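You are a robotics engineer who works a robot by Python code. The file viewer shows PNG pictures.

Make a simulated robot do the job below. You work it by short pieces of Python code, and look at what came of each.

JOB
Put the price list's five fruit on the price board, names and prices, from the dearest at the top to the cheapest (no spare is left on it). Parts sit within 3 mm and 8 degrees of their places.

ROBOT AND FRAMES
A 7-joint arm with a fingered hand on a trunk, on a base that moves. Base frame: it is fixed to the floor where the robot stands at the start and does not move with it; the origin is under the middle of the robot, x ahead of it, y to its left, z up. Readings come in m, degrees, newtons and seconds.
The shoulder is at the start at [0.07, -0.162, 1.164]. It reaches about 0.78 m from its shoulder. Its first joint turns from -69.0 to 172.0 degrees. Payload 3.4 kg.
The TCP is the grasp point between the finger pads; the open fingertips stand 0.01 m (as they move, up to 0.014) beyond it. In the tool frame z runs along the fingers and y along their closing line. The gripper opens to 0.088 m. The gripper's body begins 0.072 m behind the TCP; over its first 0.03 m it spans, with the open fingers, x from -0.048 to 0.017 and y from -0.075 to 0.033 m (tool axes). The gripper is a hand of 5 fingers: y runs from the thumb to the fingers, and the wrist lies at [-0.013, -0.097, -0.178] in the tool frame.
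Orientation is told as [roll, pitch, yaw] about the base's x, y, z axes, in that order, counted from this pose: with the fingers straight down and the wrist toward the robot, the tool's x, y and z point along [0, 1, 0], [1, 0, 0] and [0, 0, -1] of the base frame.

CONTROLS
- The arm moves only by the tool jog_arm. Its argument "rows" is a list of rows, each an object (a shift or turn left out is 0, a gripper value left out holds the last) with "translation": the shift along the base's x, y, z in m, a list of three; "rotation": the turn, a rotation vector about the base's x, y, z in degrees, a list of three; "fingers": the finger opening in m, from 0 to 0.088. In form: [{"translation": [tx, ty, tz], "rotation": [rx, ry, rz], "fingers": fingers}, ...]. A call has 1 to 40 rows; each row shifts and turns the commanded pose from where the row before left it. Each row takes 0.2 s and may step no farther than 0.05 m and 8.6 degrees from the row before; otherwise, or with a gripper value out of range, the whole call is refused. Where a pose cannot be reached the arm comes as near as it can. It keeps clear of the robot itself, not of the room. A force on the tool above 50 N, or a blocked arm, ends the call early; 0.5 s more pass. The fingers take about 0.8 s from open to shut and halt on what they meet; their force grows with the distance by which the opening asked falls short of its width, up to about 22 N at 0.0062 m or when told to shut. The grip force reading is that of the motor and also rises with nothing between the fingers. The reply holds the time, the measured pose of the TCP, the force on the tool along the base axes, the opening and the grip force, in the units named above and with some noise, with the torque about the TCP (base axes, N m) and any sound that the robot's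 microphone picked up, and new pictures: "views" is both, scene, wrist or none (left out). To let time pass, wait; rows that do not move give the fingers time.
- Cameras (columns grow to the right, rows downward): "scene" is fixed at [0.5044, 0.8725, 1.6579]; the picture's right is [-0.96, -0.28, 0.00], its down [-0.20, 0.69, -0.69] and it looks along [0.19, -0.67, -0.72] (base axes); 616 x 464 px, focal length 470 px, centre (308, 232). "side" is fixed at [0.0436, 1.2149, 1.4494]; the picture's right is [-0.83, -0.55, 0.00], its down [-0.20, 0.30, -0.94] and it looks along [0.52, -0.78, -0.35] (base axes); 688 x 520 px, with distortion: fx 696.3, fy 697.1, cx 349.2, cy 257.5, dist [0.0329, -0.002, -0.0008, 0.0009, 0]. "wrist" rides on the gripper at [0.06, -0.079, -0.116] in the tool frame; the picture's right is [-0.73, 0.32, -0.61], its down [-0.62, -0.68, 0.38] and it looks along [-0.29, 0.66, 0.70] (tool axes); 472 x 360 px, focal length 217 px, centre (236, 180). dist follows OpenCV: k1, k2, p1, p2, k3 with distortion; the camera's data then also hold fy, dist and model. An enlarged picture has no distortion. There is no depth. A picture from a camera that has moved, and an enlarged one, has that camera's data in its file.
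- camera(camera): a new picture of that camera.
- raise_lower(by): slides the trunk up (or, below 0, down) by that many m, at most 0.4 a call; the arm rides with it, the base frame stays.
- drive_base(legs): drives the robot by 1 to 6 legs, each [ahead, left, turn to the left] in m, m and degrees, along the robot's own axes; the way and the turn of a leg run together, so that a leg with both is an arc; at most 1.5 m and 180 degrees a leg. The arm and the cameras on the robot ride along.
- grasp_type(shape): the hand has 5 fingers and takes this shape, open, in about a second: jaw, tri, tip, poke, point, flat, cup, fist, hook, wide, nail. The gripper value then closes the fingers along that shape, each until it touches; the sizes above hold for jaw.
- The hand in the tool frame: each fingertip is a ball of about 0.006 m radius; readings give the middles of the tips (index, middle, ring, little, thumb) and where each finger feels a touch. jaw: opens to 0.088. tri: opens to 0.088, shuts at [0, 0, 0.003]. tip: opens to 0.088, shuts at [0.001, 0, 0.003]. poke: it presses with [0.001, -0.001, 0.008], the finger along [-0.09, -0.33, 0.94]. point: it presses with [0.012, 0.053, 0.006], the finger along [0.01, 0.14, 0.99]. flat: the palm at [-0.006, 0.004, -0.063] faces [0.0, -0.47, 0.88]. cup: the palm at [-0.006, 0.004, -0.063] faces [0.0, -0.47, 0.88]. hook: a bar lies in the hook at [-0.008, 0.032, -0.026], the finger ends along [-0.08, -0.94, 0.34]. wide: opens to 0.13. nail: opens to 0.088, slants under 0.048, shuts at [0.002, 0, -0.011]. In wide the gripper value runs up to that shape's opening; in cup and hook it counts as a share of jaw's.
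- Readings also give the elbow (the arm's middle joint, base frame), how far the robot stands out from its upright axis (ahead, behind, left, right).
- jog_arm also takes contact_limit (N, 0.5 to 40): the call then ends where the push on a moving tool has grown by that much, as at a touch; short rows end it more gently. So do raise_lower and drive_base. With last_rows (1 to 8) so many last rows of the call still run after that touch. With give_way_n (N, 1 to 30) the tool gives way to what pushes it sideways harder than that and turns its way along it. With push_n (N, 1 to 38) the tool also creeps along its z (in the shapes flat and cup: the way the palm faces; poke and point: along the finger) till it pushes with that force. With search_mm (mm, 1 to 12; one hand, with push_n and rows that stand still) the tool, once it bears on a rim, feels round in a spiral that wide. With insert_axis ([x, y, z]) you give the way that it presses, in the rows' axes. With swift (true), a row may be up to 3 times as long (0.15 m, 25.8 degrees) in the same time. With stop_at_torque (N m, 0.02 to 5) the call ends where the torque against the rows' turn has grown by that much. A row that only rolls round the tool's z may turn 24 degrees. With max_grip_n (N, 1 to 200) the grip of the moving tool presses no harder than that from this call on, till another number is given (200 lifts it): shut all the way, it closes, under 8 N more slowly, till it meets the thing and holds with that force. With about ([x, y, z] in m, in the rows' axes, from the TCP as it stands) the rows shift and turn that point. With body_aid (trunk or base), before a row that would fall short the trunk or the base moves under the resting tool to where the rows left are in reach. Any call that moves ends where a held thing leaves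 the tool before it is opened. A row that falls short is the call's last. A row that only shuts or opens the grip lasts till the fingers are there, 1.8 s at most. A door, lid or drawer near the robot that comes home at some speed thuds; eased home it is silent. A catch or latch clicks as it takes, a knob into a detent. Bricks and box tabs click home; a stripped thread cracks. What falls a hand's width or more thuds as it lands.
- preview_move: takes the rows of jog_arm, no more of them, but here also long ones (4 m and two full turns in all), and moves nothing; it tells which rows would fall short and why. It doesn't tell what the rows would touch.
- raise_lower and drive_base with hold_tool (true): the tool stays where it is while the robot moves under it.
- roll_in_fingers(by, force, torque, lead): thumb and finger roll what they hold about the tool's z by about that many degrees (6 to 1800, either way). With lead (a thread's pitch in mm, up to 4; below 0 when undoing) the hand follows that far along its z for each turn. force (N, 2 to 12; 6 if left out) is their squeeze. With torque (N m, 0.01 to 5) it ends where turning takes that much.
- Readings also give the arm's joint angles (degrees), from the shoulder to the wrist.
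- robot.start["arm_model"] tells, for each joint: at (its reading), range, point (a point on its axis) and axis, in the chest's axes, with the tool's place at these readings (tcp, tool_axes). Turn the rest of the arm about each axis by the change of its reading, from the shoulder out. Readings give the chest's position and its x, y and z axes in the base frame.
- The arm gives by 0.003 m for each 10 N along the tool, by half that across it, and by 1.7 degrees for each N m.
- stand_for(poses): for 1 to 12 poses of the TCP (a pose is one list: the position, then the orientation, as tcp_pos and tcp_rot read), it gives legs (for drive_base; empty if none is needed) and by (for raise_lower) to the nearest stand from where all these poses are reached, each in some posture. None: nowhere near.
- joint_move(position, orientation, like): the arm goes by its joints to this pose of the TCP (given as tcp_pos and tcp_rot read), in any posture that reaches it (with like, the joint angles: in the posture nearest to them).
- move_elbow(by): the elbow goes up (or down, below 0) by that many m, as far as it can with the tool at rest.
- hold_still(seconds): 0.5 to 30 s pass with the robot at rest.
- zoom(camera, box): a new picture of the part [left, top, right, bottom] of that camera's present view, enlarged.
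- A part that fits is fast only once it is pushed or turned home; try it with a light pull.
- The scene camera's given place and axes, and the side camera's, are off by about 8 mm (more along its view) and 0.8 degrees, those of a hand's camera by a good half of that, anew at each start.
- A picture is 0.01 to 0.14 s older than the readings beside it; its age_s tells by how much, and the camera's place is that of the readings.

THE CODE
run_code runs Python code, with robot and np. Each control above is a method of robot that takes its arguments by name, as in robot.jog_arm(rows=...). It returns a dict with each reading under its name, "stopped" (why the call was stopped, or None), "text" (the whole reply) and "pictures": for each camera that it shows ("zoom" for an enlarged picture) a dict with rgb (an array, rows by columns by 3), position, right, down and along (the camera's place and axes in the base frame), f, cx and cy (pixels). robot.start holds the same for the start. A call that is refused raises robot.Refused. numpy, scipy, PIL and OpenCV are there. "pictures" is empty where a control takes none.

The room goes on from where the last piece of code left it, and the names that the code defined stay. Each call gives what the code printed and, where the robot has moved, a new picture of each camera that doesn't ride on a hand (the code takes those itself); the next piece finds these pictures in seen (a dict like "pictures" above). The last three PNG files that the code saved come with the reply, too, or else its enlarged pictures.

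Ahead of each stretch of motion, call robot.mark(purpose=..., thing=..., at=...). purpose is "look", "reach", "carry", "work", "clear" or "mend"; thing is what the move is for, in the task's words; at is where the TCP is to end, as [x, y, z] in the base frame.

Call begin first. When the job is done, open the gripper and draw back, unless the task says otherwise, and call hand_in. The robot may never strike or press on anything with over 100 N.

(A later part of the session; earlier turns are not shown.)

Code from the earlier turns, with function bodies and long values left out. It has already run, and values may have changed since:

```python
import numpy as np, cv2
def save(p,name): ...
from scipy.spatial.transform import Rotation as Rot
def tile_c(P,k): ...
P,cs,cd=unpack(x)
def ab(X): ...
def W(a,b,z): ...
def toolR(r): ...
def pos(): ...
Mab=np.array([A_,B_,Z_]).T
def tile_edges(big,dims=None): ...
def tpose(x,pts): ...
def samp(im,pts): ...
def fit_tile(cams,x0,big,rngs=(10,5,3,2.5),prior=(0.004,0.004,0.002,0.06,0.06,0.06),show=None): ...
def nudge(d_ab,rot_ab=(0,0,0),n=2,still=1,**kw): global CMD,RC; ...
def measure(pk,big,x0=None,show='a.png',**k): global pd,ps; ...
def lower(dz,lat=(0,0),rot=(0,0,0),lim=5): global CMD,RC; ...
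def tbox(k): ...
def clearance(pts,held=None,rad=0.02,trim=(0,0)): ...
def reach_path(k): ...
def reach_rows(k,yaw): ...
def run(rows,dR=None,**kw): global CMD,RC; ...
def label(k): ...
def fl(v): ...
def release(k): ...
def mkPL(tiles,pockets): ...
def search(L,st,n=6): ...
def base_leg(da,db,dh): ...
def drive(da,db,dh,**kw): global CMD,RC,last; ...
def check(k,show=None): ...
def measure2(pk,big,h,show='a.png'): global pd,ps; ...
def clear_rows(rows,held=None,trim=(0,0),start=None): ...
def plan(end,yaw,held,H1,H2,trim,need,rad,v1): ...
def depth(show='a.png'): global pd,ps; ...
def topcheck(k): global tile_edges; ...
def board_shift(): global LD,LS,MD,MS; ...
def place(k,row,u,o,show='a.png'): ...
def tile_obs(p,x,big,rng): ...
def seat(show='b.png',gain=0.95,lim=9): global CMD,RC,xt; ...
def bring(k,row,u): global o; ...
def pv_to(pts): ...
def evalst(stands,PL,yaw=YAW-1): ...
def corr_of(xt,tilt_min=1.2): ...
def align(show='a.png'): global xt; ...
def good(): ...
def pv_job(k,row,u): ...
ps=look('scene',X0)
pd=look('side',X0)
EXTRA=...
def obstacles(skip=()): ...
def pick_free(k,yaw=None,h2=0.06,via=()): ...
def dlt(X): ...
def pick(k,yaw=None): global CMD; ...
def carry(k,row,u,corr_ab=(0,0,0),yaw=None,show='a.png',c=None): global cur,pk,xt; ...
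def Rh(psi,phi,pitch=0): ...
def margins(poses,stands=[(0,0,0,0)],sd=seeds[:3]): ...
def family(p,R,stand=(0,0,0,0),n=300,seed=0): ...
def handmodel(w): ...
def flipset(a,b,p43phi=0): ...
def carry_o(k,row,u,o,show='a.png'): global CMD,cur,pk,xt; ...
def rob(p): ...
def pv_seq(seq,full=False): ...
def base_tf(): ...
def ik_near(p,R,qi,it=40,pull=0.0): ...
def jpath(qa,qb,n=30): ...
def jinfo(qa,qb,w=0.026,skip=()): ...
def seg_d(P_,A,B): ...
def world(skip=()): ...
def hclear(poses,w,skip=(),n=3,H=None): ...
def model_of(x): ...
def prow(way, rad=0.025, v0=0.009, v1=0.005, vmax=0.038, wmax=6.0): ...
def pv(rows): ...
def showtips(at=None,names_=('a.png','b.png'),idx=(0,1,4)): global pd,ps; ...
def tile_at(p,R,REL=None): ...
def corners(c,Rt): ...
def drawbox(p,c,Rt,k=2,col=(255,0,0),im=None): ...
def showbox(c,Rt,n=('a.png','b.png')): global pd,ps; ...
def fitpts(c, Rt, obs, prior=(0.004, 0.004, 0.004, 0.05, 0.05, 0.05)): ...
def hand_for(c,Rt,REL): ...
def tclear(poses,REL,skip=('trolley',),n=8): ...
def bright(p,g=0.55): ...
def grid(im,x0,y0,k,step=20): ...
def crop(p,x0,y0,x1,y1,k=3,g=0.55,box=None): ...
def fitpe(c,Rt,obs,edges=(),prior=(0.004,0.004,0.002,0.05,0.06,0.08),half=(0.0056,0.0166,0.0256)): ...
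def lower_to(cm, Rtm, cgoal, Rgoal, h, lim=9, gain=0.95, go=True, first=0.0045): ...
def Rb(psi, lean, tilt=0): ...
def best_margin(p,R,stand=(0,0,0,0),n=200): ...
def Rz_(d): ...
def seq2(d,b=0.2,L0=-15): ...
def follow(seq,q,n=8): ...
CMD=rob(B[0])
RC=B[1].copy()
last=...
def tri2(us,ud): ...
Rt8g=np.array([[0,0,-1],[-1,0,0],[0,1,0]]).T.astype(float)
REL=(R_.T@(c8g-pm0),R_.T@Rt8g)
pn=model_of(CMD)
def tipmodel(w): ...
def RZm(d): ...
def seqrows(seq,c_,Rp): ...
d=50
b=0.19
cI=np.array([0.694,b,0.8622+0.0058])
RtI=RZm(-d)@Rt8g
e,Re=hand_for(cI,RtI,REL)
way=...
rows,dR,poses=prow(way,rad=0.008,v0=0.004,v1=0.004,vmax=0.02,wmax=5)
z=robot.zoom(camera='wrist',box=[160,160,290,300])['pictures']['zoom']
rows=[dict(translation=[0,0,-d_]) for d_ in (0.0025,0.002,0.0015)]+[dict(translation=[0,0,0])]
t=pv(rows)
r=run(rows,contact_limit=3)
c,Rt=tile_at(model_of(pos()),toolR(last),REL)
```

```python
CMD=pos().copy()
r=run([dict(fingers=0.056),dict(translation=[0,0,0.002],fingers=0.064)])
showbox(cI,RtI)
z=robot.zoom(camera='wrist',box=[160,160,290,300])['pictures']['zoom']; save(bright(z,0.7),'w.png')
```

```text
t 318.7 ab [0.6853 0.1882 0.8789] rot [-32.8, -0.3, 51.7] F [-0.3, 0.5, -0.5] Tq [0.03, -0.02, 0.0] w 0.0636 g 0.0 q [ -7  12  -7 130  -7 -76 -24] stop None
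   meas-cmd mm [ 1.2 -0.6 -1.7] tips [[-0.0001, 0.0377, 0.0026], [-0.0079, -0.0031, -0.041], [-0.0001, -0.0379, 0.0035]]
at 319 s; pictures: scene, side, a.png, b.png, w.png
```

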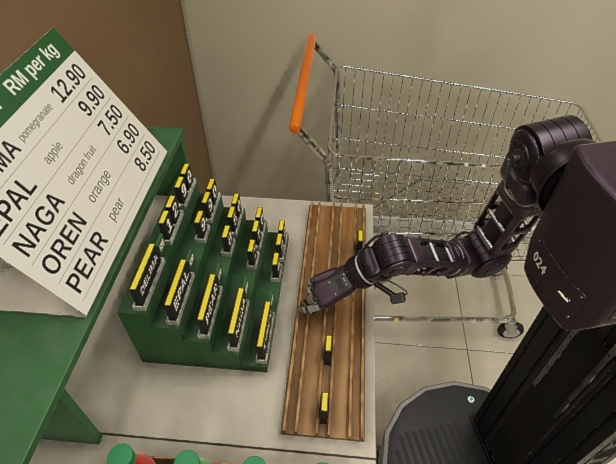

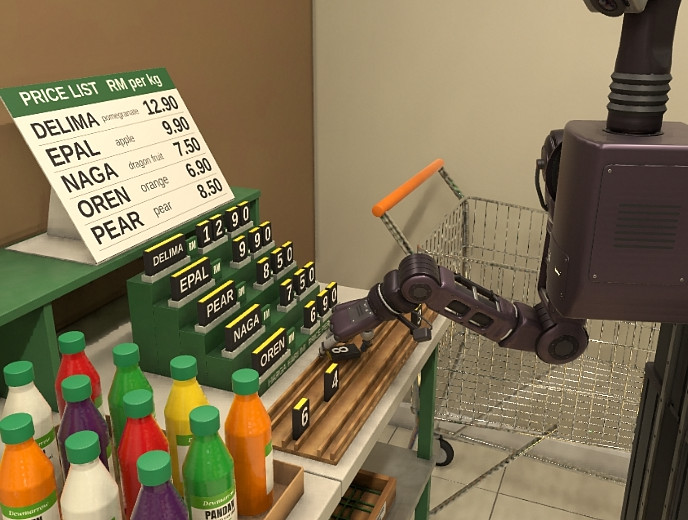

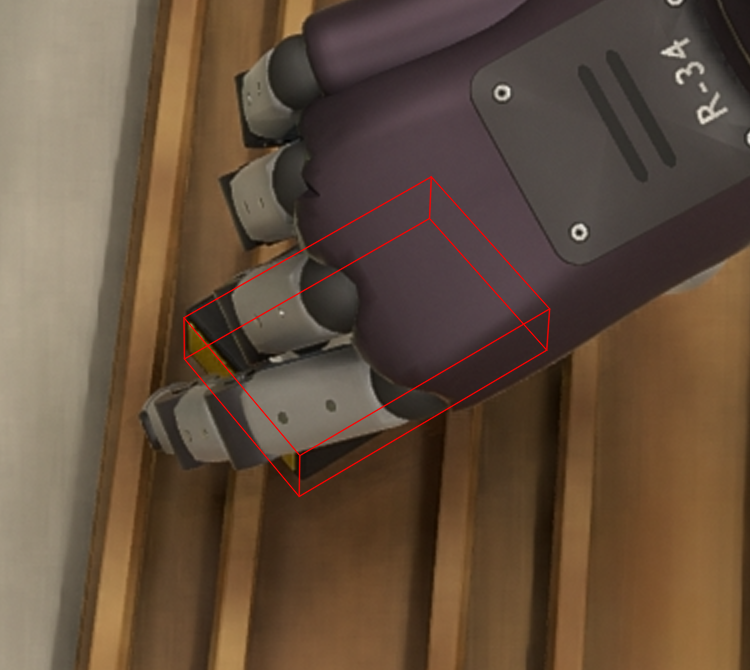

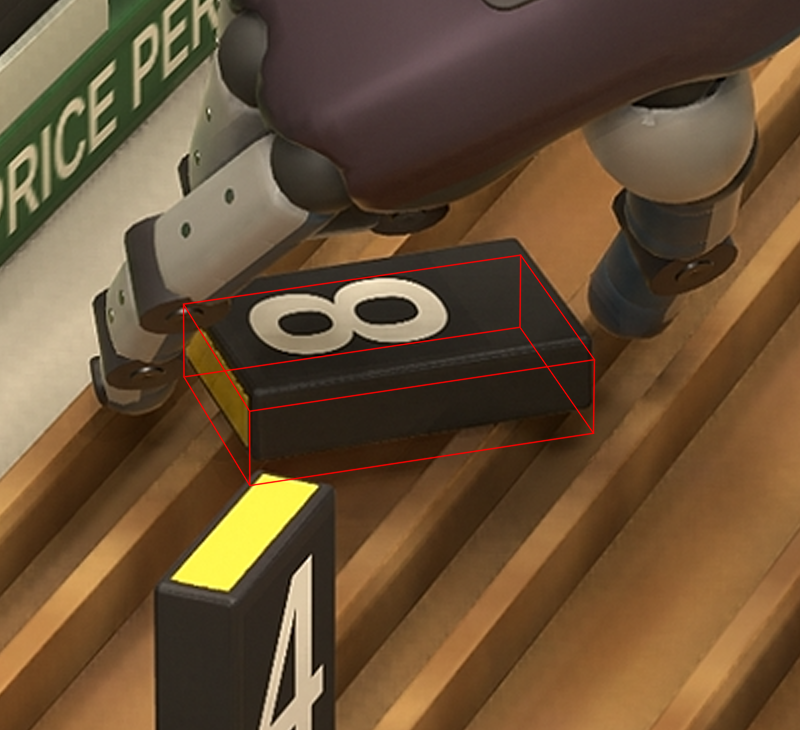

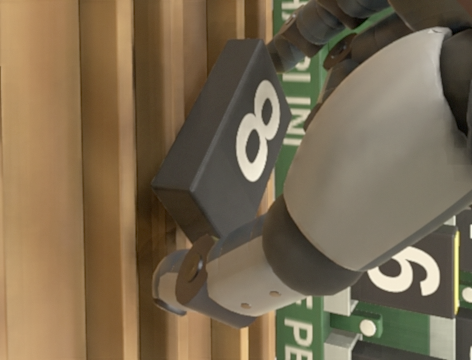

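```python
obs=[(pd,(-1,1,1),(253,394)),(pd,(1,1,1),(253,459)),(pd,(-1,1,-1),(590,343)),(pd,(1,1,-1),(590,405)),(pd,(-1,-1,-1),(513,240)),(ps,(-1,-1,1),(187,313)),(ps,(1,1,1),(302,478)),(ps,(1,-1,1),(188,352))]
c9,Rt9=fitpe(cI,RtI,obs,prior=(0.005,0.005,0.004,0.02,0.02,0.06)); print(c9.round(4),Rt9.round(3))
yd=Rt9[:,2].copy(); yd[2]=0; yd/=np.linalg.norm(yd); dd=np.degrees(np.arctan2(yd[0],yd[1])); print(dd)
save(crop(pd,160,220,620,500,k=2,box=(c9,Rt9)),'b.png')
L0=-20; R2a=Rz_(90-dd)@Rb(90,L0); Rm_=Mab.T@R2a
tipmid=np.array([0,-0.0008,0.0034])
g=c9+yd*0.009+[0,0,0.0015]-Rm_@tipmid; print(g)
pn=model_of(CMD)
way=[((pn[0],pn[1],pn[2]+0.028),RC),((g[0],g[1],g[2]+0.034),R2a),((g[0],g[1],g[2]+0.010),R2a)]
way=[((pn[0]-0.001,pn[1],pn[2]+0.024),RC),((0.698,0.19,0.912),Rb(85,8)),((g[0],g[1],g[2]+0.028),R2a),((g[0],g[1],g[2]+0.002),R2a)]
rows,dR,poses=prow(way,rad=0.008,v0=0.007,v1=0.004,vmax=0.03,wmax=7); Rf=Rb(90,90+L0)
rest=[(tuple(g),R2a),((g[0],g[1],0.92),R2a),((0.68,0.225,0.95),Rb(90,30)),((0.6667,0.235,0.93),Rf),((0.6667,0.235,0.888),Rf),((0.6667,0.235,0.95),Rf)]
rr=seqrows(rest,rob(way[-1][0]),R2a); print(len(rows),pv(rows+rr)); print(hclear(poses,0.05,skip=('trolley',),n=6,H=tipmodel(0.05)))
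```

```text
res [ 0.4 -1.6  0.5  1.7  0.5 -2.6 -0.2  2.1  0.6  0.  -0.9 -1.   0.2  2.6 -1.2 -0.8] shift [ 0.3 -0.1  3.1] [0.6 0.1 1.3] sd [0.1 0.3 0.3] [0.3 0.4 0.3]
[0.6943 0.1899 0.8711] [[-0.002 -0.66   0.751]
 [ 0.01   0.751  0.66 ]
 [-1.     0.009  0.005]]
48.70656230521915
[0.7014 0.1972 0.8758]
19 every row is in reach
[(6.1, 'rail2-1', 0, 0), (6.6, 'rail1+1', 2, 0), (9.0, 'rail2+1', 2, 150), (9.5, 'rail1-1', 2, 0), (14.0, 'rack', 0, 0), (21.0, 'table', 0, 0)]
at 319 s; pictures: scene, side, b.png
```

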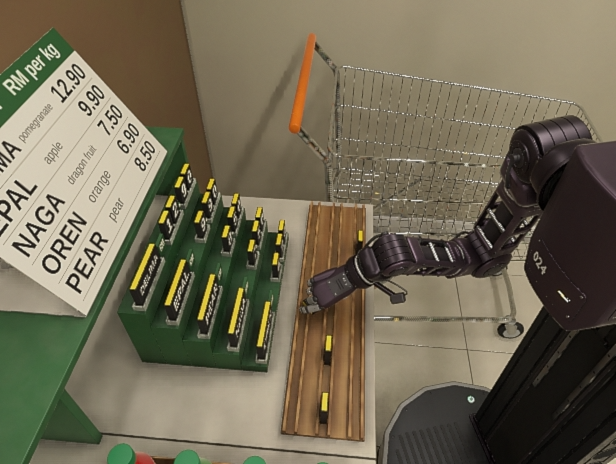

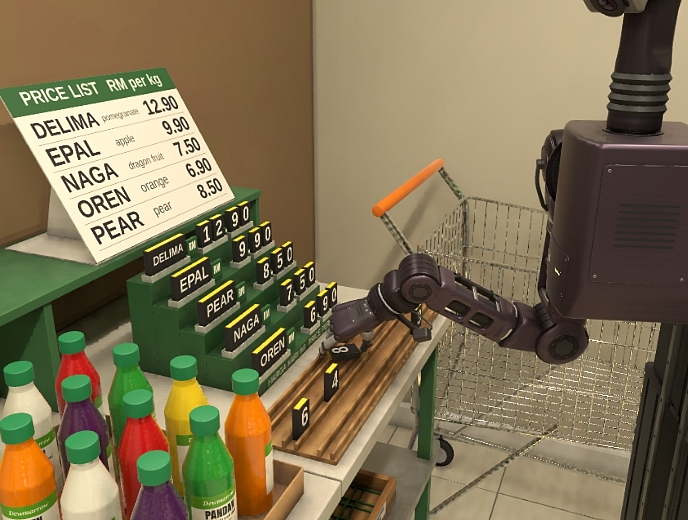

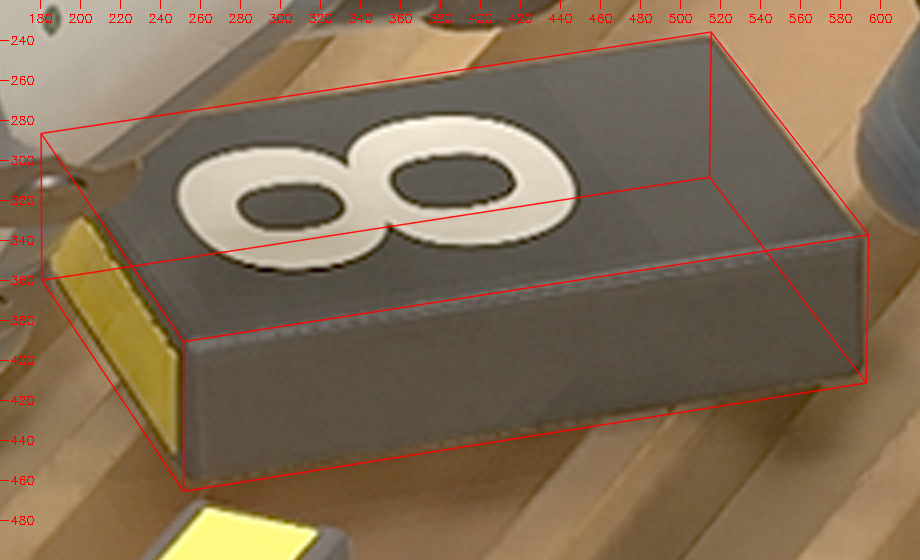

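```python
rows[7]['fingers']=0.050
t=pv(rows); assert t.startswith('every')
robot.mark(purpose='mend',thing='spare digit 8: grip it across its width',at=fl(rob(g)))
r=run(rows+[dict(translation=[0,0,0])],dR)
tp=showtips(at=Mab@(c9+[0,0,0.005]),idx=(0,4)); T_=ab(tp)[[0,4]]; print(((T_-c9)@Rt9*1000).round(1)); print(model_of(pos()),last.get('touch'))
z=robot.zoom(camera='wrist',box=[160,160,290,300])['pictures']['zoom']; save(bright(z,0.7),'w.png')
```

```text
t 324.9 ab [0.6966 0.1925 0.8813] rot [20.2, -0.2, 142.4] F [-0.2, -0.1, -0.3] Tq [0.0, -0.06, 0.03] w 0.0501 g 0.0 q [  81   38 -117   65  136  -80  -97] stop None
   meas-cmd mm [ 3.8 -1.8 -0.6] tips [[0.0002, 0.031, 0.0033], [-0.0076, -0.003, -0.0397], [-0.0001, -0.0317, 0.003]]
[[ -2.9  28.   10.7]
 [ -3.4 -34.7  10.8]]
[0.7052 0.1955 0.8772] None
at 325 s; pictures: scene, side, a.png, b.png, w.png
```

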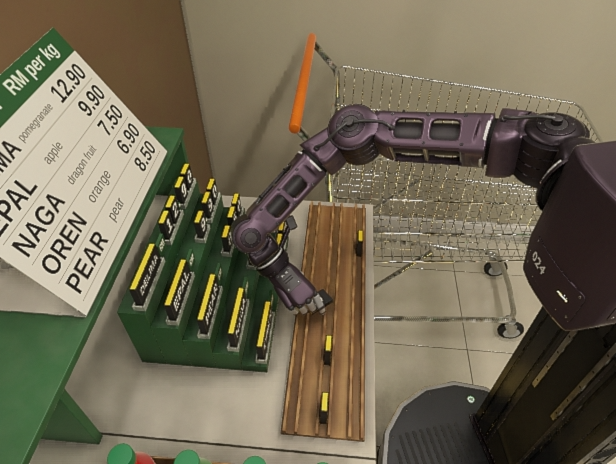

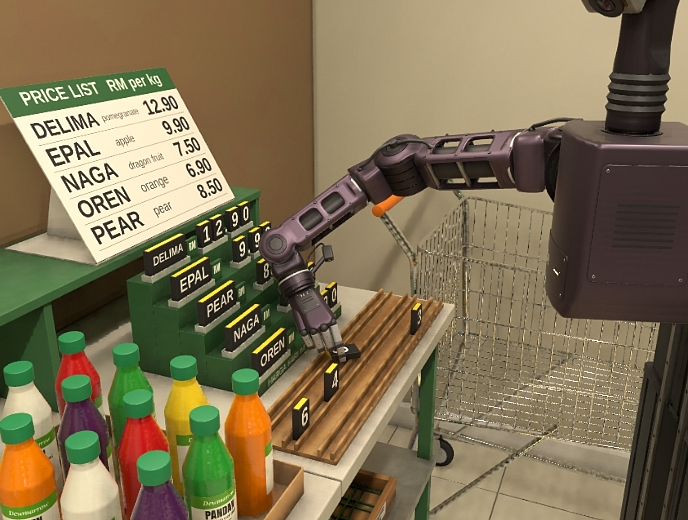

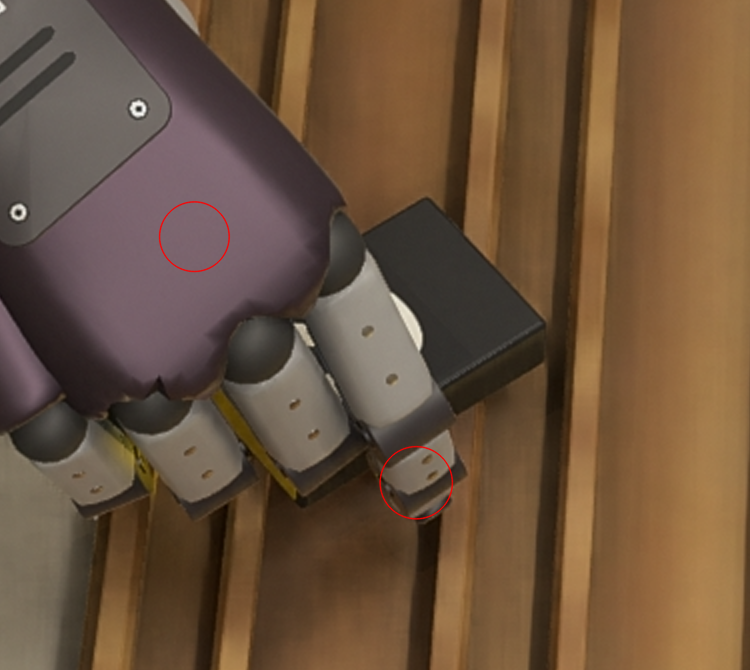

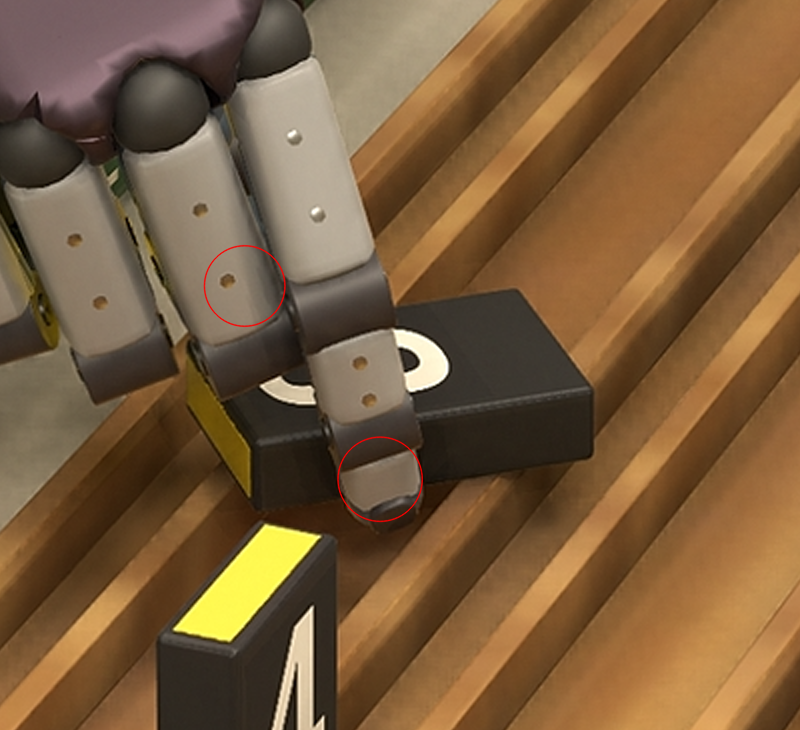

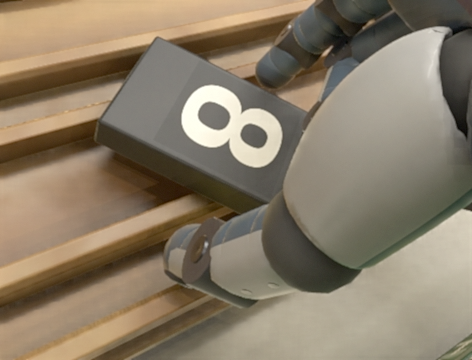

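```python
dv=Rt9[:,1]*0.0028+[0,0,-0.0015]
rows=[dict(translation=fl(Mab@dv),fingers=0.046),dict(translation=[0,0,0])]
t=pv(rows); print(t); assert t.startswith('every')
r=run(rows+[dict(fingers=0.0),dict(fingers=0.0)],max_grip_n=7)
tp=showtips(at=Mab@(c9+[0,0,0.005]),idx=(0,4)); T_=ab(tp)[[0,4]]; print(((T_-c9)@Rt9*1000).round(1)); print(model_of(pos()),last.get('touch'))
z=robot.zoom(camera='wrist',box=[160,160,290,300])['pictures']['zoom']; save(bright(z,0.7),'w.png')
```

```text
every row is in reach
t 326.7 ab [0.6954 0.1957 0.8791] rot [20.2, -0.2, 142.5] F [0.3, 0.3, -0.6] Tq [0.02, 0.03, 0.02] w 0.0293 g 7.0 q [  81   38 -117   66  136  -79  -96] stop None
   meas-cmd mm [ 4.4 -0.7 -1.3] tips [[0.0001, 0.0204, 0.0033], [-0.0073, -0.0034, -0.0436], [0.0004, -0.022, 0.0017]]
[[ -0.6  20.6  11.9]
 [ -2.5 -21.8  12. ]]
[0.704  0.1987 0.875 ] [[-0.0007, 0.0155, 0.0032], None, None, None, [-0.0004, -0.0182, 0.0024]]
at 327 s; pictures: scene, side, a.png, b.png, w.png
```

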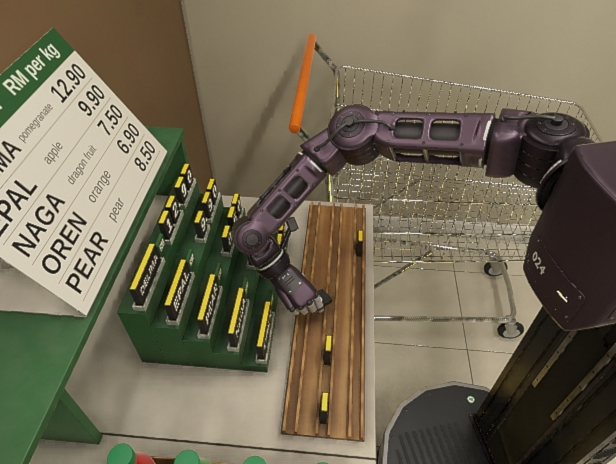

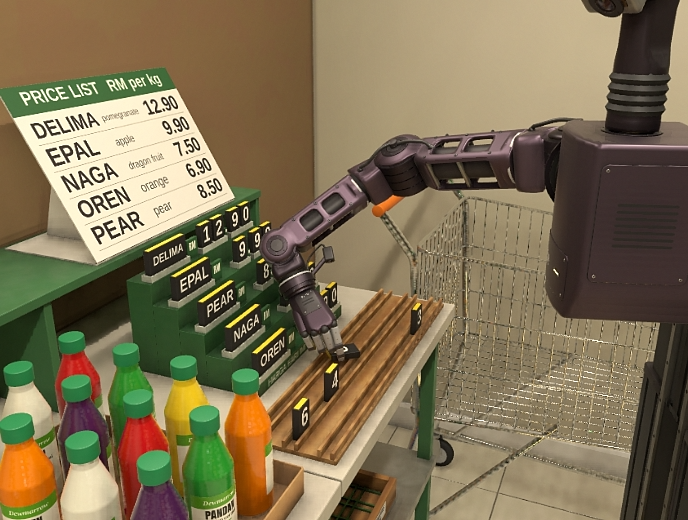

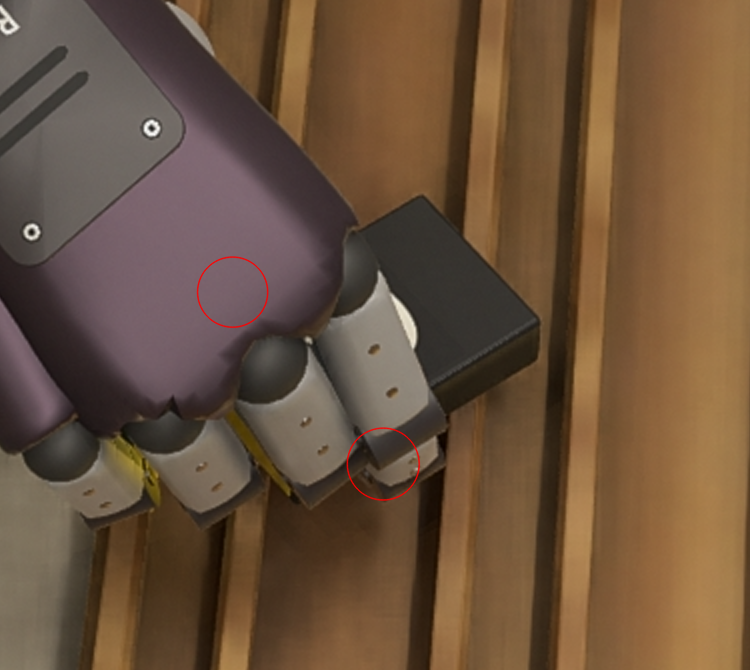

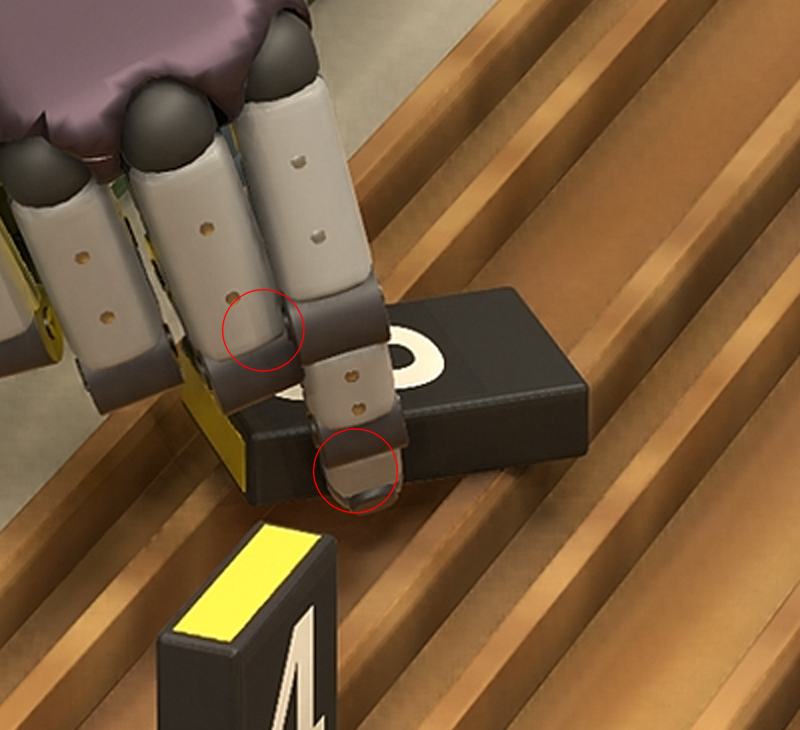

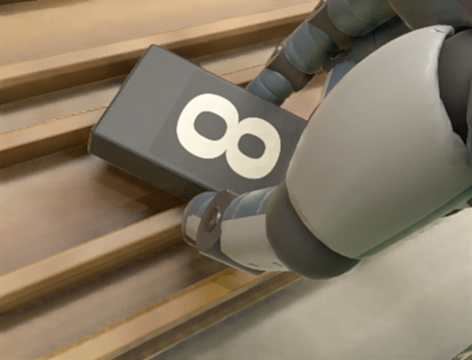

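```python
obs=[(pd,(-1,1,1),(248,436)),(pd,(1,1,1),(249,502)),(pd,(-1,1,-1),(586,389)),(pd,(1,1,-1),(586,452)),(pd,(-1,-1,-1),(510,288)),(ps,(-1,-1,-1),(421,198)),(ps,(-1,1,-1),(538,322)),(ps,(1,1,-1),(537,358))]
c10,Rt10=fitpe(c9,Rt9,obs,prior=(0.003,0.003,0.002,0.02,0.02,0.06)); print(c10.round(4),Rt10.round(3))
pm0=model_of(pos()); R_=Mab.T@toolR(last); REL=(R_.T@(c10-pm0),R_.T@Rt10); print(REL[0])
cF=np.array([0.6667,0.236,0.880]); print(ab(tile_c(P,'M6')))
eF,RF=hand_for(cF+[0,0,0.011+0.007],np.eye(3),REL); print(eF,(Mab.T@RF).round(2))
pn=model_of(CMD)
way=[((pn[0],pn[1],pn[2]+0.045),RC),((0.695,0.21,0.95),Rb(100,15)),((0.675,0.228,0.955),Rb(90,52)),((eF[0],eF[1],eF[2]+0.03),RF),(tuple(eF),RF)]
rows,dR,poses=prow(way,rad=0.01,v0=0.005,v1=0.004,vmax=0.025,wmax=5.5)
rr=seqrows([(tuple(eF-[0,0,0.018]),RF),(tuple(eF+[-0.02,0,0.05]),RF)],rob(eF),RF)
print(len(rows),robot.preview_move(rows=rows+rr)['text']); print(hclear(poses[15:],0.034,skip=('trolley',),n=6,H=tipmodel(0.034))); print(tclear(poses[15:],REL))
print(hclear([(eF-[0,0,0.018],RF)],0.044,skip=('trolley',),n=6,H=tipmodel(0.044)))
```

```text
res [ 0.6 -1.  -0.4  1.8 -0.  -2.3 -1.   2.   0.   0.1 -0.1 -1.8  1.1 -0.9 -0.   1.8] shift [ 1.1 -0.2  0.4] [ 0.7 -0.1 -0.2] sd [0.1 0.3 0.2] [0.3 0.4 0.3]
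[0.6954 0.1898 0.8715] [[-0.    -0.658  0.753]
 [ 0.022  0.753  0.657]
 [-1.     0.017  0.015]]
[ 0.0104 -0.001   0.0075]
[0.6667 0.2493 0.9063]
[0.6634 0.2371 0.9104] [[-0.36  0.01  0.93]
 [ 0.    1.   -0.01]
 [-0.93 -0.   -0.36]]
24 would fall short: row 26 (row 26: joint 4 at its end (1 is at the shoulder); short by 0.003 m and 0.0 degrees; another posture of the arm reaches the last pose; with body_aid the robot looks for a place from which the rows are in reach)
fingertips at the last pose, as now bent (base frame): [[0.577, 0.375, 0.962], [0.542, 0.345, 0.986], [0.542, 0.342, 1.001], [0.541, 0.341, 1.011], [0.584, 0.334, 0.963]]
[(13.1, 'M7', 3, 135), (20.7, 'rail1+1', 0, 0), (20.7, 'rail2-1', 2, 0), (24.3, 'rail2+1', 2, 0), (28.5, 'rack', 0, 0), (29.4, 'rail1-1', 0, 0)]
[(9.8, 'rail1+1', 135), (9.8, 'rail1-1', 135), (18.0, 'rack', 135), (20.1, 'rail2-1', 0), (21.0, 'rail2+1', 0), (25.0, 'table', 135), (34.3, 'M7', 115), (38.1, 'rail0+1', 135)]
[(6.5, 'M7', 3, 0), (23.4, 'rail1-1', 2, 0), (23.9, 'rail1+1', 0, 0), (30.1, 'rail0+1', 16, 0), (31.2, 'rack', 2, 0), (33.3, 'rail0-1', 16, 0)]
at 327 s; pictures: scene, side
```

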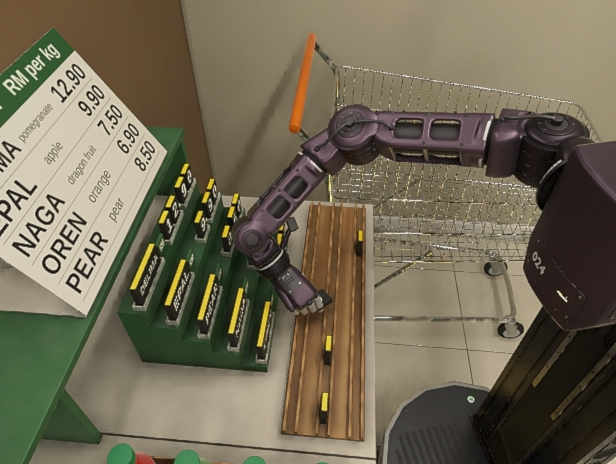

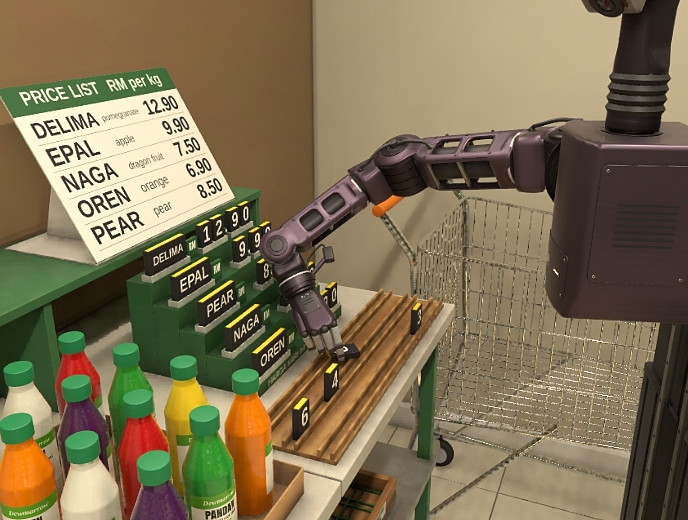

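```python
cF=np.array([0.6667,0.234,0.880]); eF,RF=hand_for(cF+[0,0,0.011+0.007],np.eye(3),REL)
way=[((pn[0],pn[1],pn[2]+0.045),RC),((0.695,0.21,0.945),Rb(100,15)),((0.678,0.226,0.945),Rb(90,52)),((eF[0],eF[1],eF[2]+0.022),RF),(tuple(eF),RF)]
rows,dR,poses=prow(way,rad=0.01,v0=0.005,v1=0.004,vmax=0.025,wmax=5.5)
rr=seqrows([(tuple(eF-[0,0,0.018]),RF),(tuple(eF+[0,0,0.035]),RF)],rob(eF),RF); t=pv(rows+rr); print(t,tclear(poses[15:],REL,n=4),hclear(poses[15:],0.034,skip=('trolley',),n=4,H=tipmodel(0.034))); assert t.startswith('every')
robot.mark(purpose='mend',thing='spare digit 8: stand it back in its rack slot',at=fl(rob(eF-[0,0,0.018])))
r=run(rows+[dict(translation=[0,0,0])],dR); print(last.get('touch'),last['elbow'])
c,Rt=tile_at(model_of(pos()),toolR(last),REL); print(c.round(4)); showbox(c,Rt)
z=robot.zoom(camera='wrist',box=[130,160,260,300])['pictures']['zoom']; save(bright(z,0.7),'w.png')
```

```text
every row is in reach [(9.8, 'rail1+1', 135), (9.8, 'rail1-1', 135), (18.0, 'rack', 135), (18.5, 'rail2-1', 0)] [(14.9, 'M7', 3, 135), (19.1, 'rail1+1', 0, 0), (19.1, 'rail2-1', 2, 0), (22.8, 'rail2+1', 2, 0)]
t 331.8 ab [0.6571 0.2331 0.9142] rot [-68.7, -0.2, 100.9] F [0.3, 0.1, 0.5] Tq [0.0, -0.02, 0.01] w 0.0284 g 7.3 q [  43   65 -103  133  -50  -56   29] stop None
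   meas-cmd mm [ 2.1  0.7 -0.3] tips [[0.0004, 0.0192, 0.0025], [-0.0077, -0.0025, -0.049], [-0.0013, -0.0218, 0.0019]]
[[0.0004, 0.0166, 0.0028], None, None, None, [0.0001, -0.018, 0.0015]] [0.5207, 0.0088, 1.1097]
[0.6687 0.2348 0.8977]
at 332 s; pictures: scene, side, a.png, b.png, w.png
```

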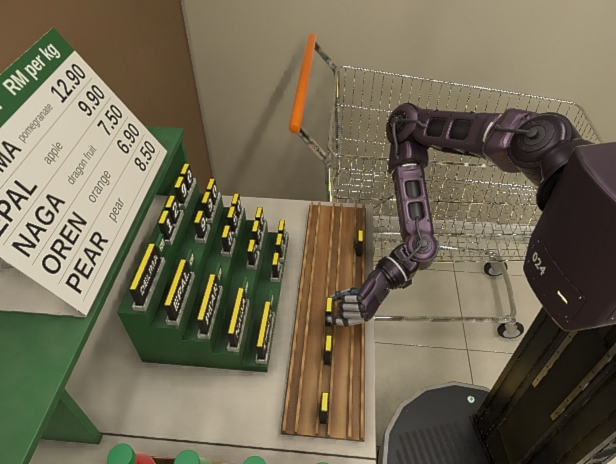

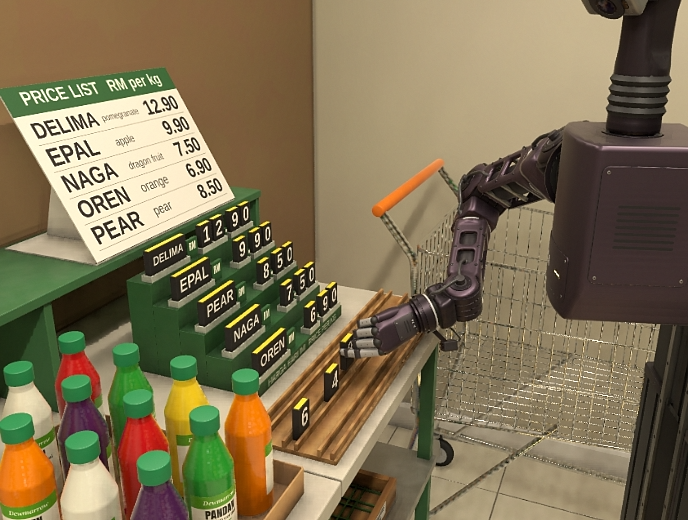

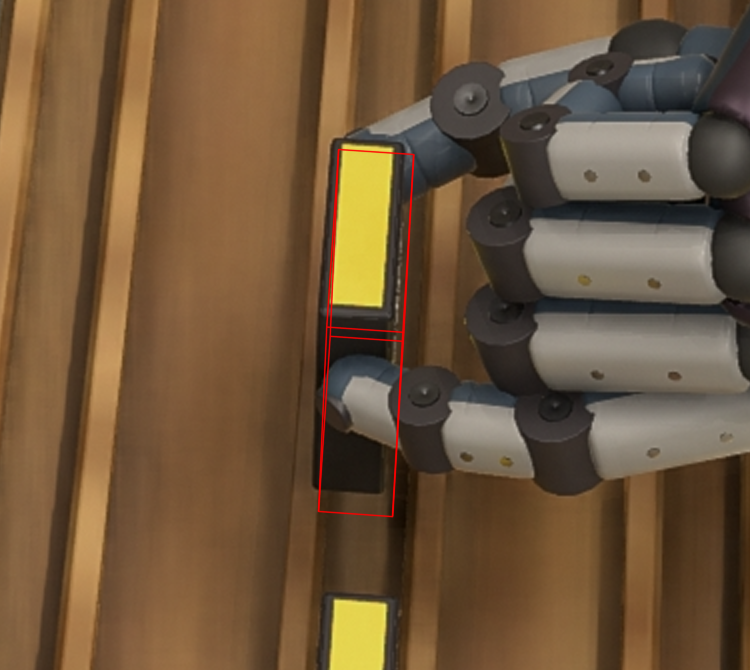

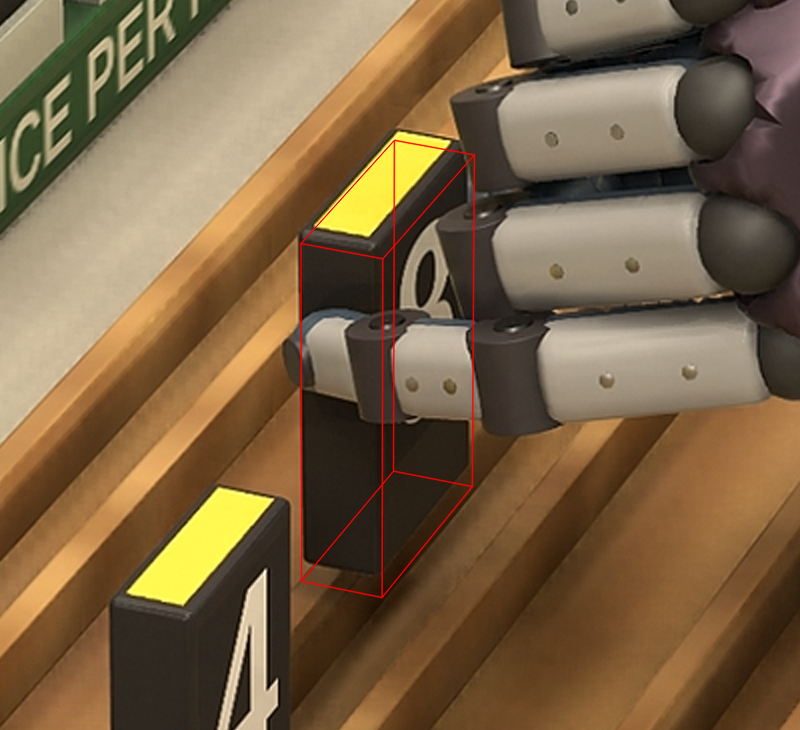

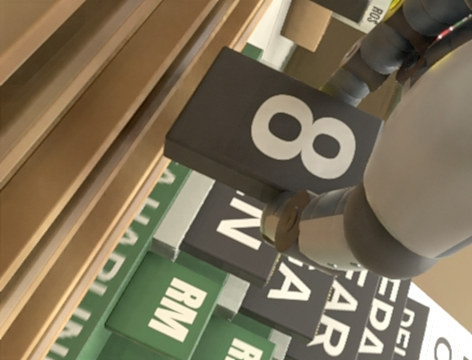

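```python
pk=W(0.6667,0.234,0.865); print(topcheck('M7'))
xt=measure2(pk+W(0.003,-0.002,0),False,0.008,'a.png'); print(xt[:3], (xt[:3]-ab(pk))*1000)
```

```text
[ 0.   0.   0.  -0.1 56. ]
   tile-pocket mm [ 0.18 -0.17  7.67] rot [-0.99  0.51  0.06] sd [0.08 0.12 0.07] [0.13 0.1  0.17] n 90
[0.6699 0.2318 0.8727] [ 3.184  -2.1667  7.6722]
at 332 s; pictures: a.png
```

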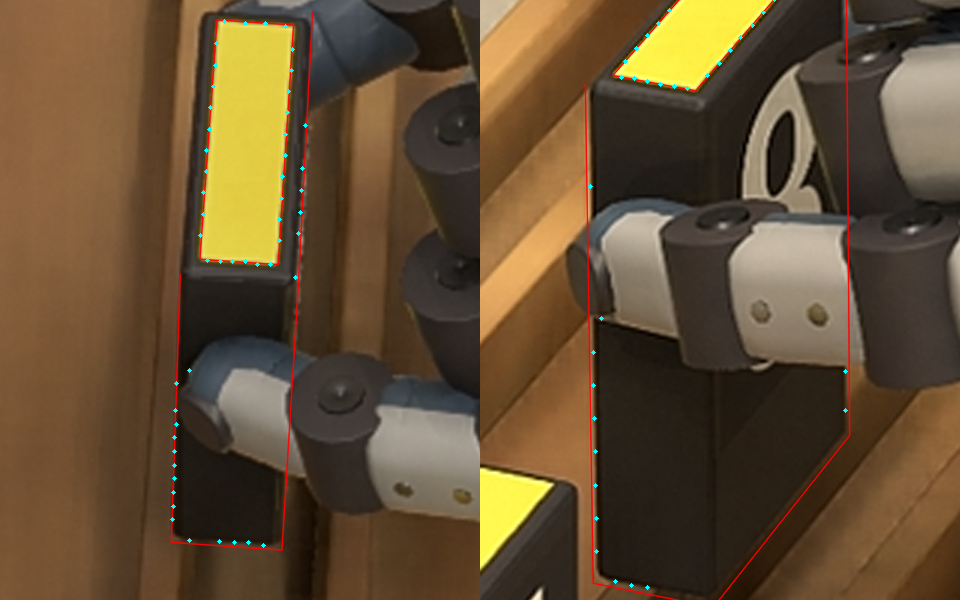

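```python
dv=np.array([-0.0030,0.0005,-0.0052])
rows=[dict(translation=fl(Mab@dv*a)) for a in (0.55,0.45)]+[dict(translation=[0,0,0])]; t=pv(rows); assert t.startswith('every')
r=run(rows)
pk=W(0.6667,0.2323,0.865); xt=measure2(pk,False,0.0025,'a.png'); print(xt[:3])
```

```text
t 332.5 ab [0.6547 0.2314 0.9091] rot [-68.7, 0.0, 101.0] F [1.4, 0.2, 0.0] Tq [-0.02, 0.02, 0.01] w 0.0284 g 6.6 q [  42   64 -103  132  -51  -56   29] stop None
   meas-cmd mm [ 2.7 -1.4 -0.2] tips [[0.0004, 0.0192, 0.0025], [-0.0077, -0.0025, -0.049], [-0.0013, -0.0218, 0.0019]]
   tile-pocket mm [ 0.58 -1.06  2.51] rot [-1.3   0.41 -0.2 ] sd [0.07 0.12 0.06] [0.13 0.07 0.16] n 90
[0.6673 0.2312 0.8675]
at 333 s; pictures: scene, side, a.png
```

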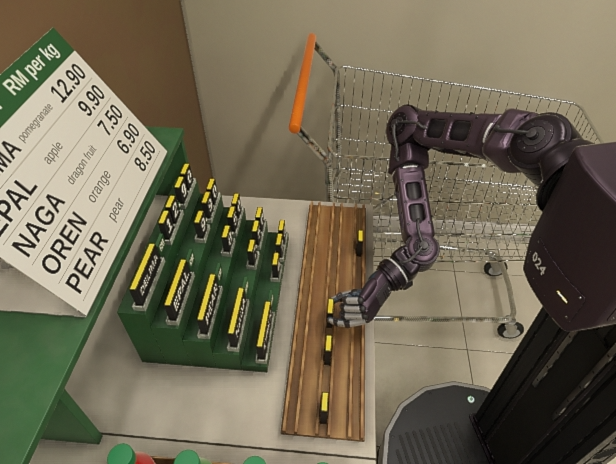

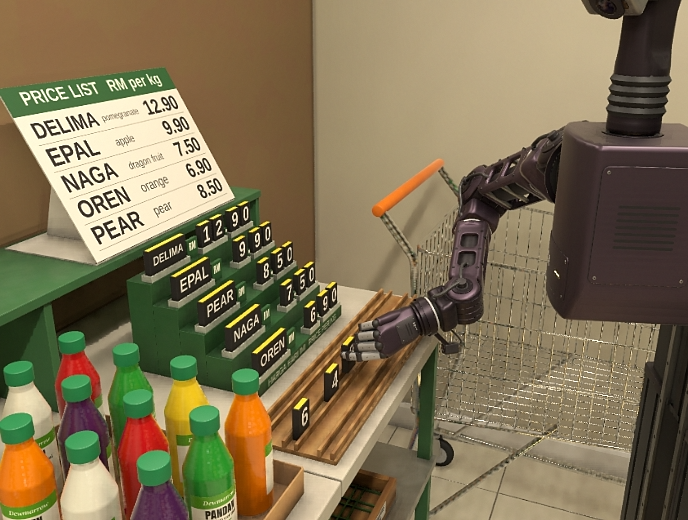

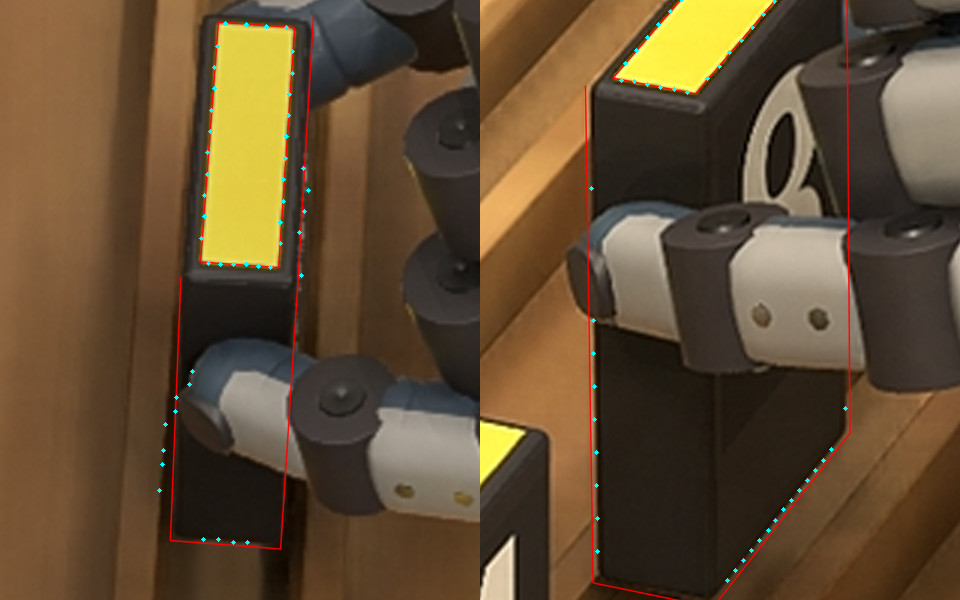

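```python
rows=[dict(translation=fl(Mab@np.array([-0.0003*(i==0),0,-d_]))) for i,d_ in enumerate((0.0025,0.0035,0.0035,0.0022,0.0013))]; t=pv(rows); assert t.startswith('every')
r=run(rows,contact_limit=5)
if r['stopped']: CMD[2]=pos()[2]
cur=('M6',None,None); pk=W(0.6667,0.2315,0.8653); xt=depth('a.png'); cur=None; print(xt[:3])
```

```text
t 334.0 ab [0.6544 0.2325 0.8963] rot [-68.7, -0.2, 100.9] F [0.1, 0.3, 0.2] Tq [0.01, 0.03, 0.03] w 0.0285 g 7.2 q [  41   63 -103  129  -53  -56   31] stop None
   meas-cmd mm [ 2.7 -0.4  0. ] tips [[0.0004, 0.0192, 0.0025], [-0.0077, -0.0025, -0.049], [0.0006, -0.0215, 0.002]]
   seated? mm [ -0.31   0.8  -11.18] rot [-0.08  0.02 -0.56] n 72
[0.6664 0.2323 0.8541]
at 334 s; pictures: scene, side, a.png
```

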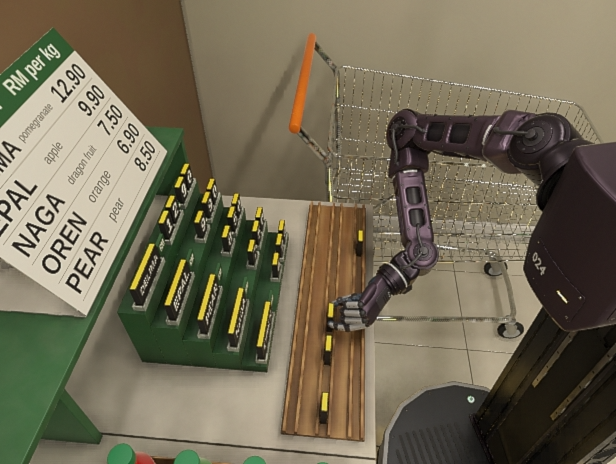

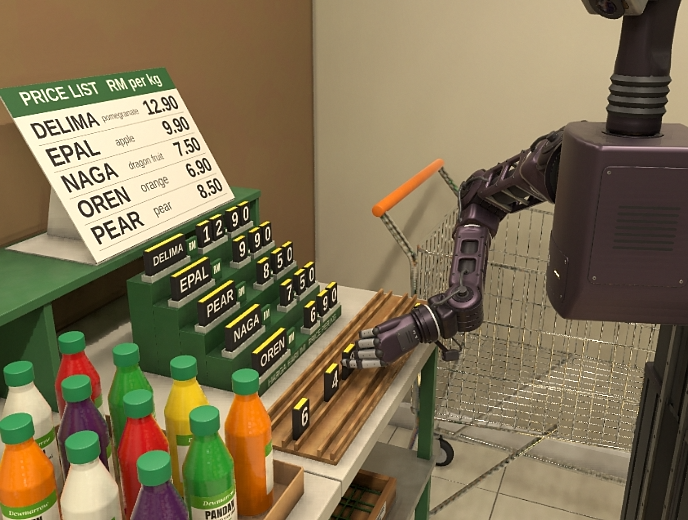

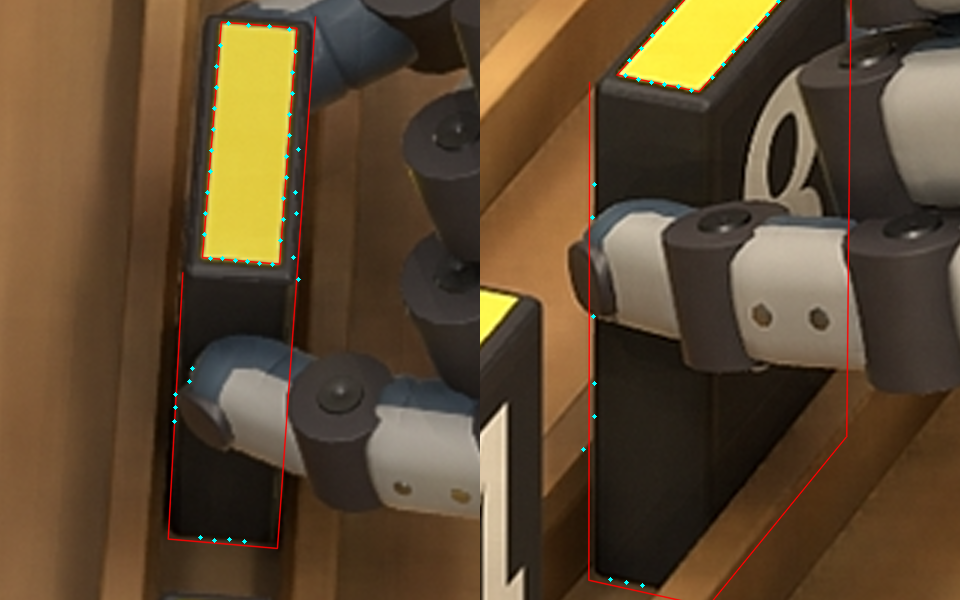

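```python
EXTRA['up8']=(np.array([0.6604,0.2153,0.854]),np.array([0.6724,0.2493,0.9063]))
pn=model_of(CMD)
for end in [((0.66,0.10,1.06),Rb(90,45)),((0.66,0.05,1.08),Rb(90,50)),((0.68,0.10,1.08),Rb(90,50))]:
    way=[((pn[0]-0.008,pn[1],pn[2]+0.055),RC),end]
    rows,dR,poses=prow(way,rad=0.02,v0=0.006,v1=0.008,vmax=0.04); print(len(rows),pv(rows),hclear(poses,0.046,skip=('trolley',),n=4,H=tipmodel(0.046)))
```

```text
9 would fall short: row 4, 5, 6, 7, 8, 9 (row 4: joint 4 at its end (1 is at the shoulder); short by 0.013 m and 2.0 degrees; another posture of the arm reaches the last pose; with body_aid the robot looks for a place from which the rows are in reach) [(2.2, 'up8', 2, 0), (8.5, 'M7', 3, 0), (22.8, 'rail1-1', 2, 0), (24.6, 'rail1+1', 0, 0)]
11 would fall short: row 5, 6, 7, 8, 9, 10 (row 5: joint 4 at its end (1 is at the shoulder); short by 0.035 m and 3.0 degrees; another posture of the arm reaches the last pose; with body_aid the robot looks for a place from which the rows are in reach) [(2.2, 'up8', 2, 0), (8.5, 'M7', 3, 0), (22.8, 'rail1-1', 2, 0), (24.6, 'rail1+1', 0, 0)]
10 would fall short: row 5, 6, 7, 8, 9, 10 (row 5: joint 4 at its end (1 is at the shoulder); short by 0.038 m and 4.0 degrees; another posture of the arm reaches the last pose; with body_aid the robot looks for a place from which the rows are in reach) [(2.2, 'up8', 2, 0), (8.5, 'M7', 3, 0), (22.8, 'rail1-1', 2, 0), (24.6, 'rail1+1', 0, 0)]
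at 334 s; pictures: scene, side
```

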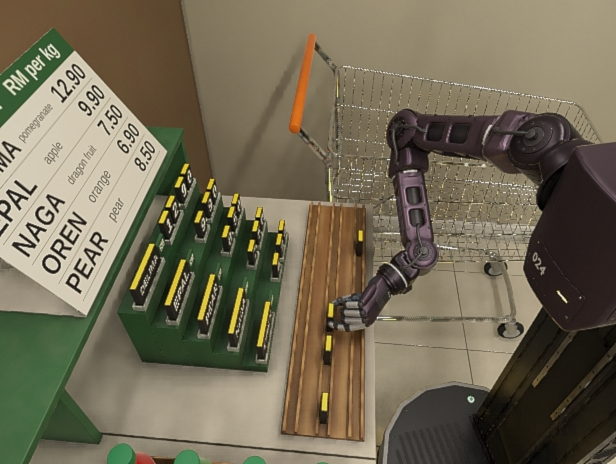

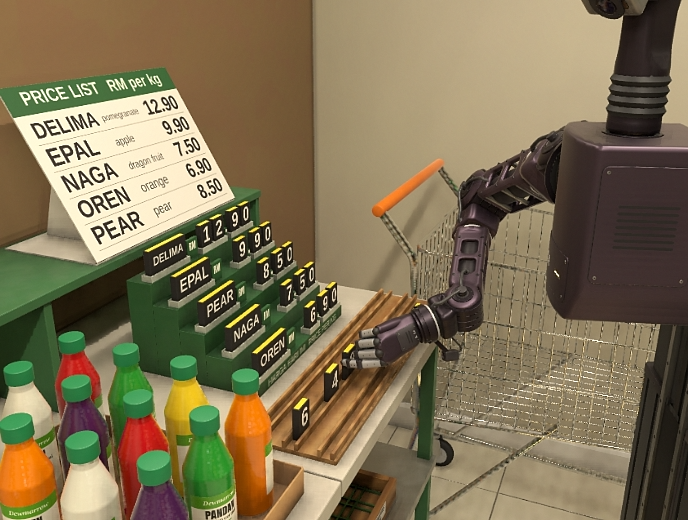

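```python
for mid,end in [((0.675,0.24,0.975,45),((0.68,0.25,1.07),Rb(90,5))),((0.68,0.24,0.975,45),((0.68,0.28,1.08),Rb(95,10))),((0.68,0.24,0.975,45),((0.69,0.25,1.09),Rb(90,0)))]:
    way=[((pn[0]-0.002,pn[1],pn[2]+0.042),RC),(mid[:3],Rb(90,mid[3])),end]
    rows,dR,poses=prow(way,rad=0.015,v0=0.006,v1=0.008,vmax=0.04,wmax=7); print(len(rows),pv(rows),hclear(poses,0.048,skip=('trolley',),n=3,H=tipmodel(0.048)),hclear(poses[-1:],0.088,skip=('trolley',),n=2,H=tipmodel(0.088)))
```

```text
12 every row is in reach [(3.2, 'up8', 2, 0), (7.6, 'M7', 3, 0), (22.8, 'rail1-1', 2, 0)] [(154.9, 'M7', 0, 0), (156.1, 'up8', 2, 0)]
12 every row is in reach [(3.2, 'up8', 2, 0), (7.6, 'M7', 3, 0), (22.8, 'rail1-1', 2, 0)] [(164.3, 'M7', 0, 0), (166.4, 'up8', 2, 0)]
13 every row is in reach [(3.2, 'up8', 2, 0), (7.6, 'M7', 3, 0), (22.8, 'rail1-1', 2, 0)] [(175.6, 'M7', 0, 0), (176.7, 'up8', 2, 0)]
at 334 s; pictures: scene, side
```

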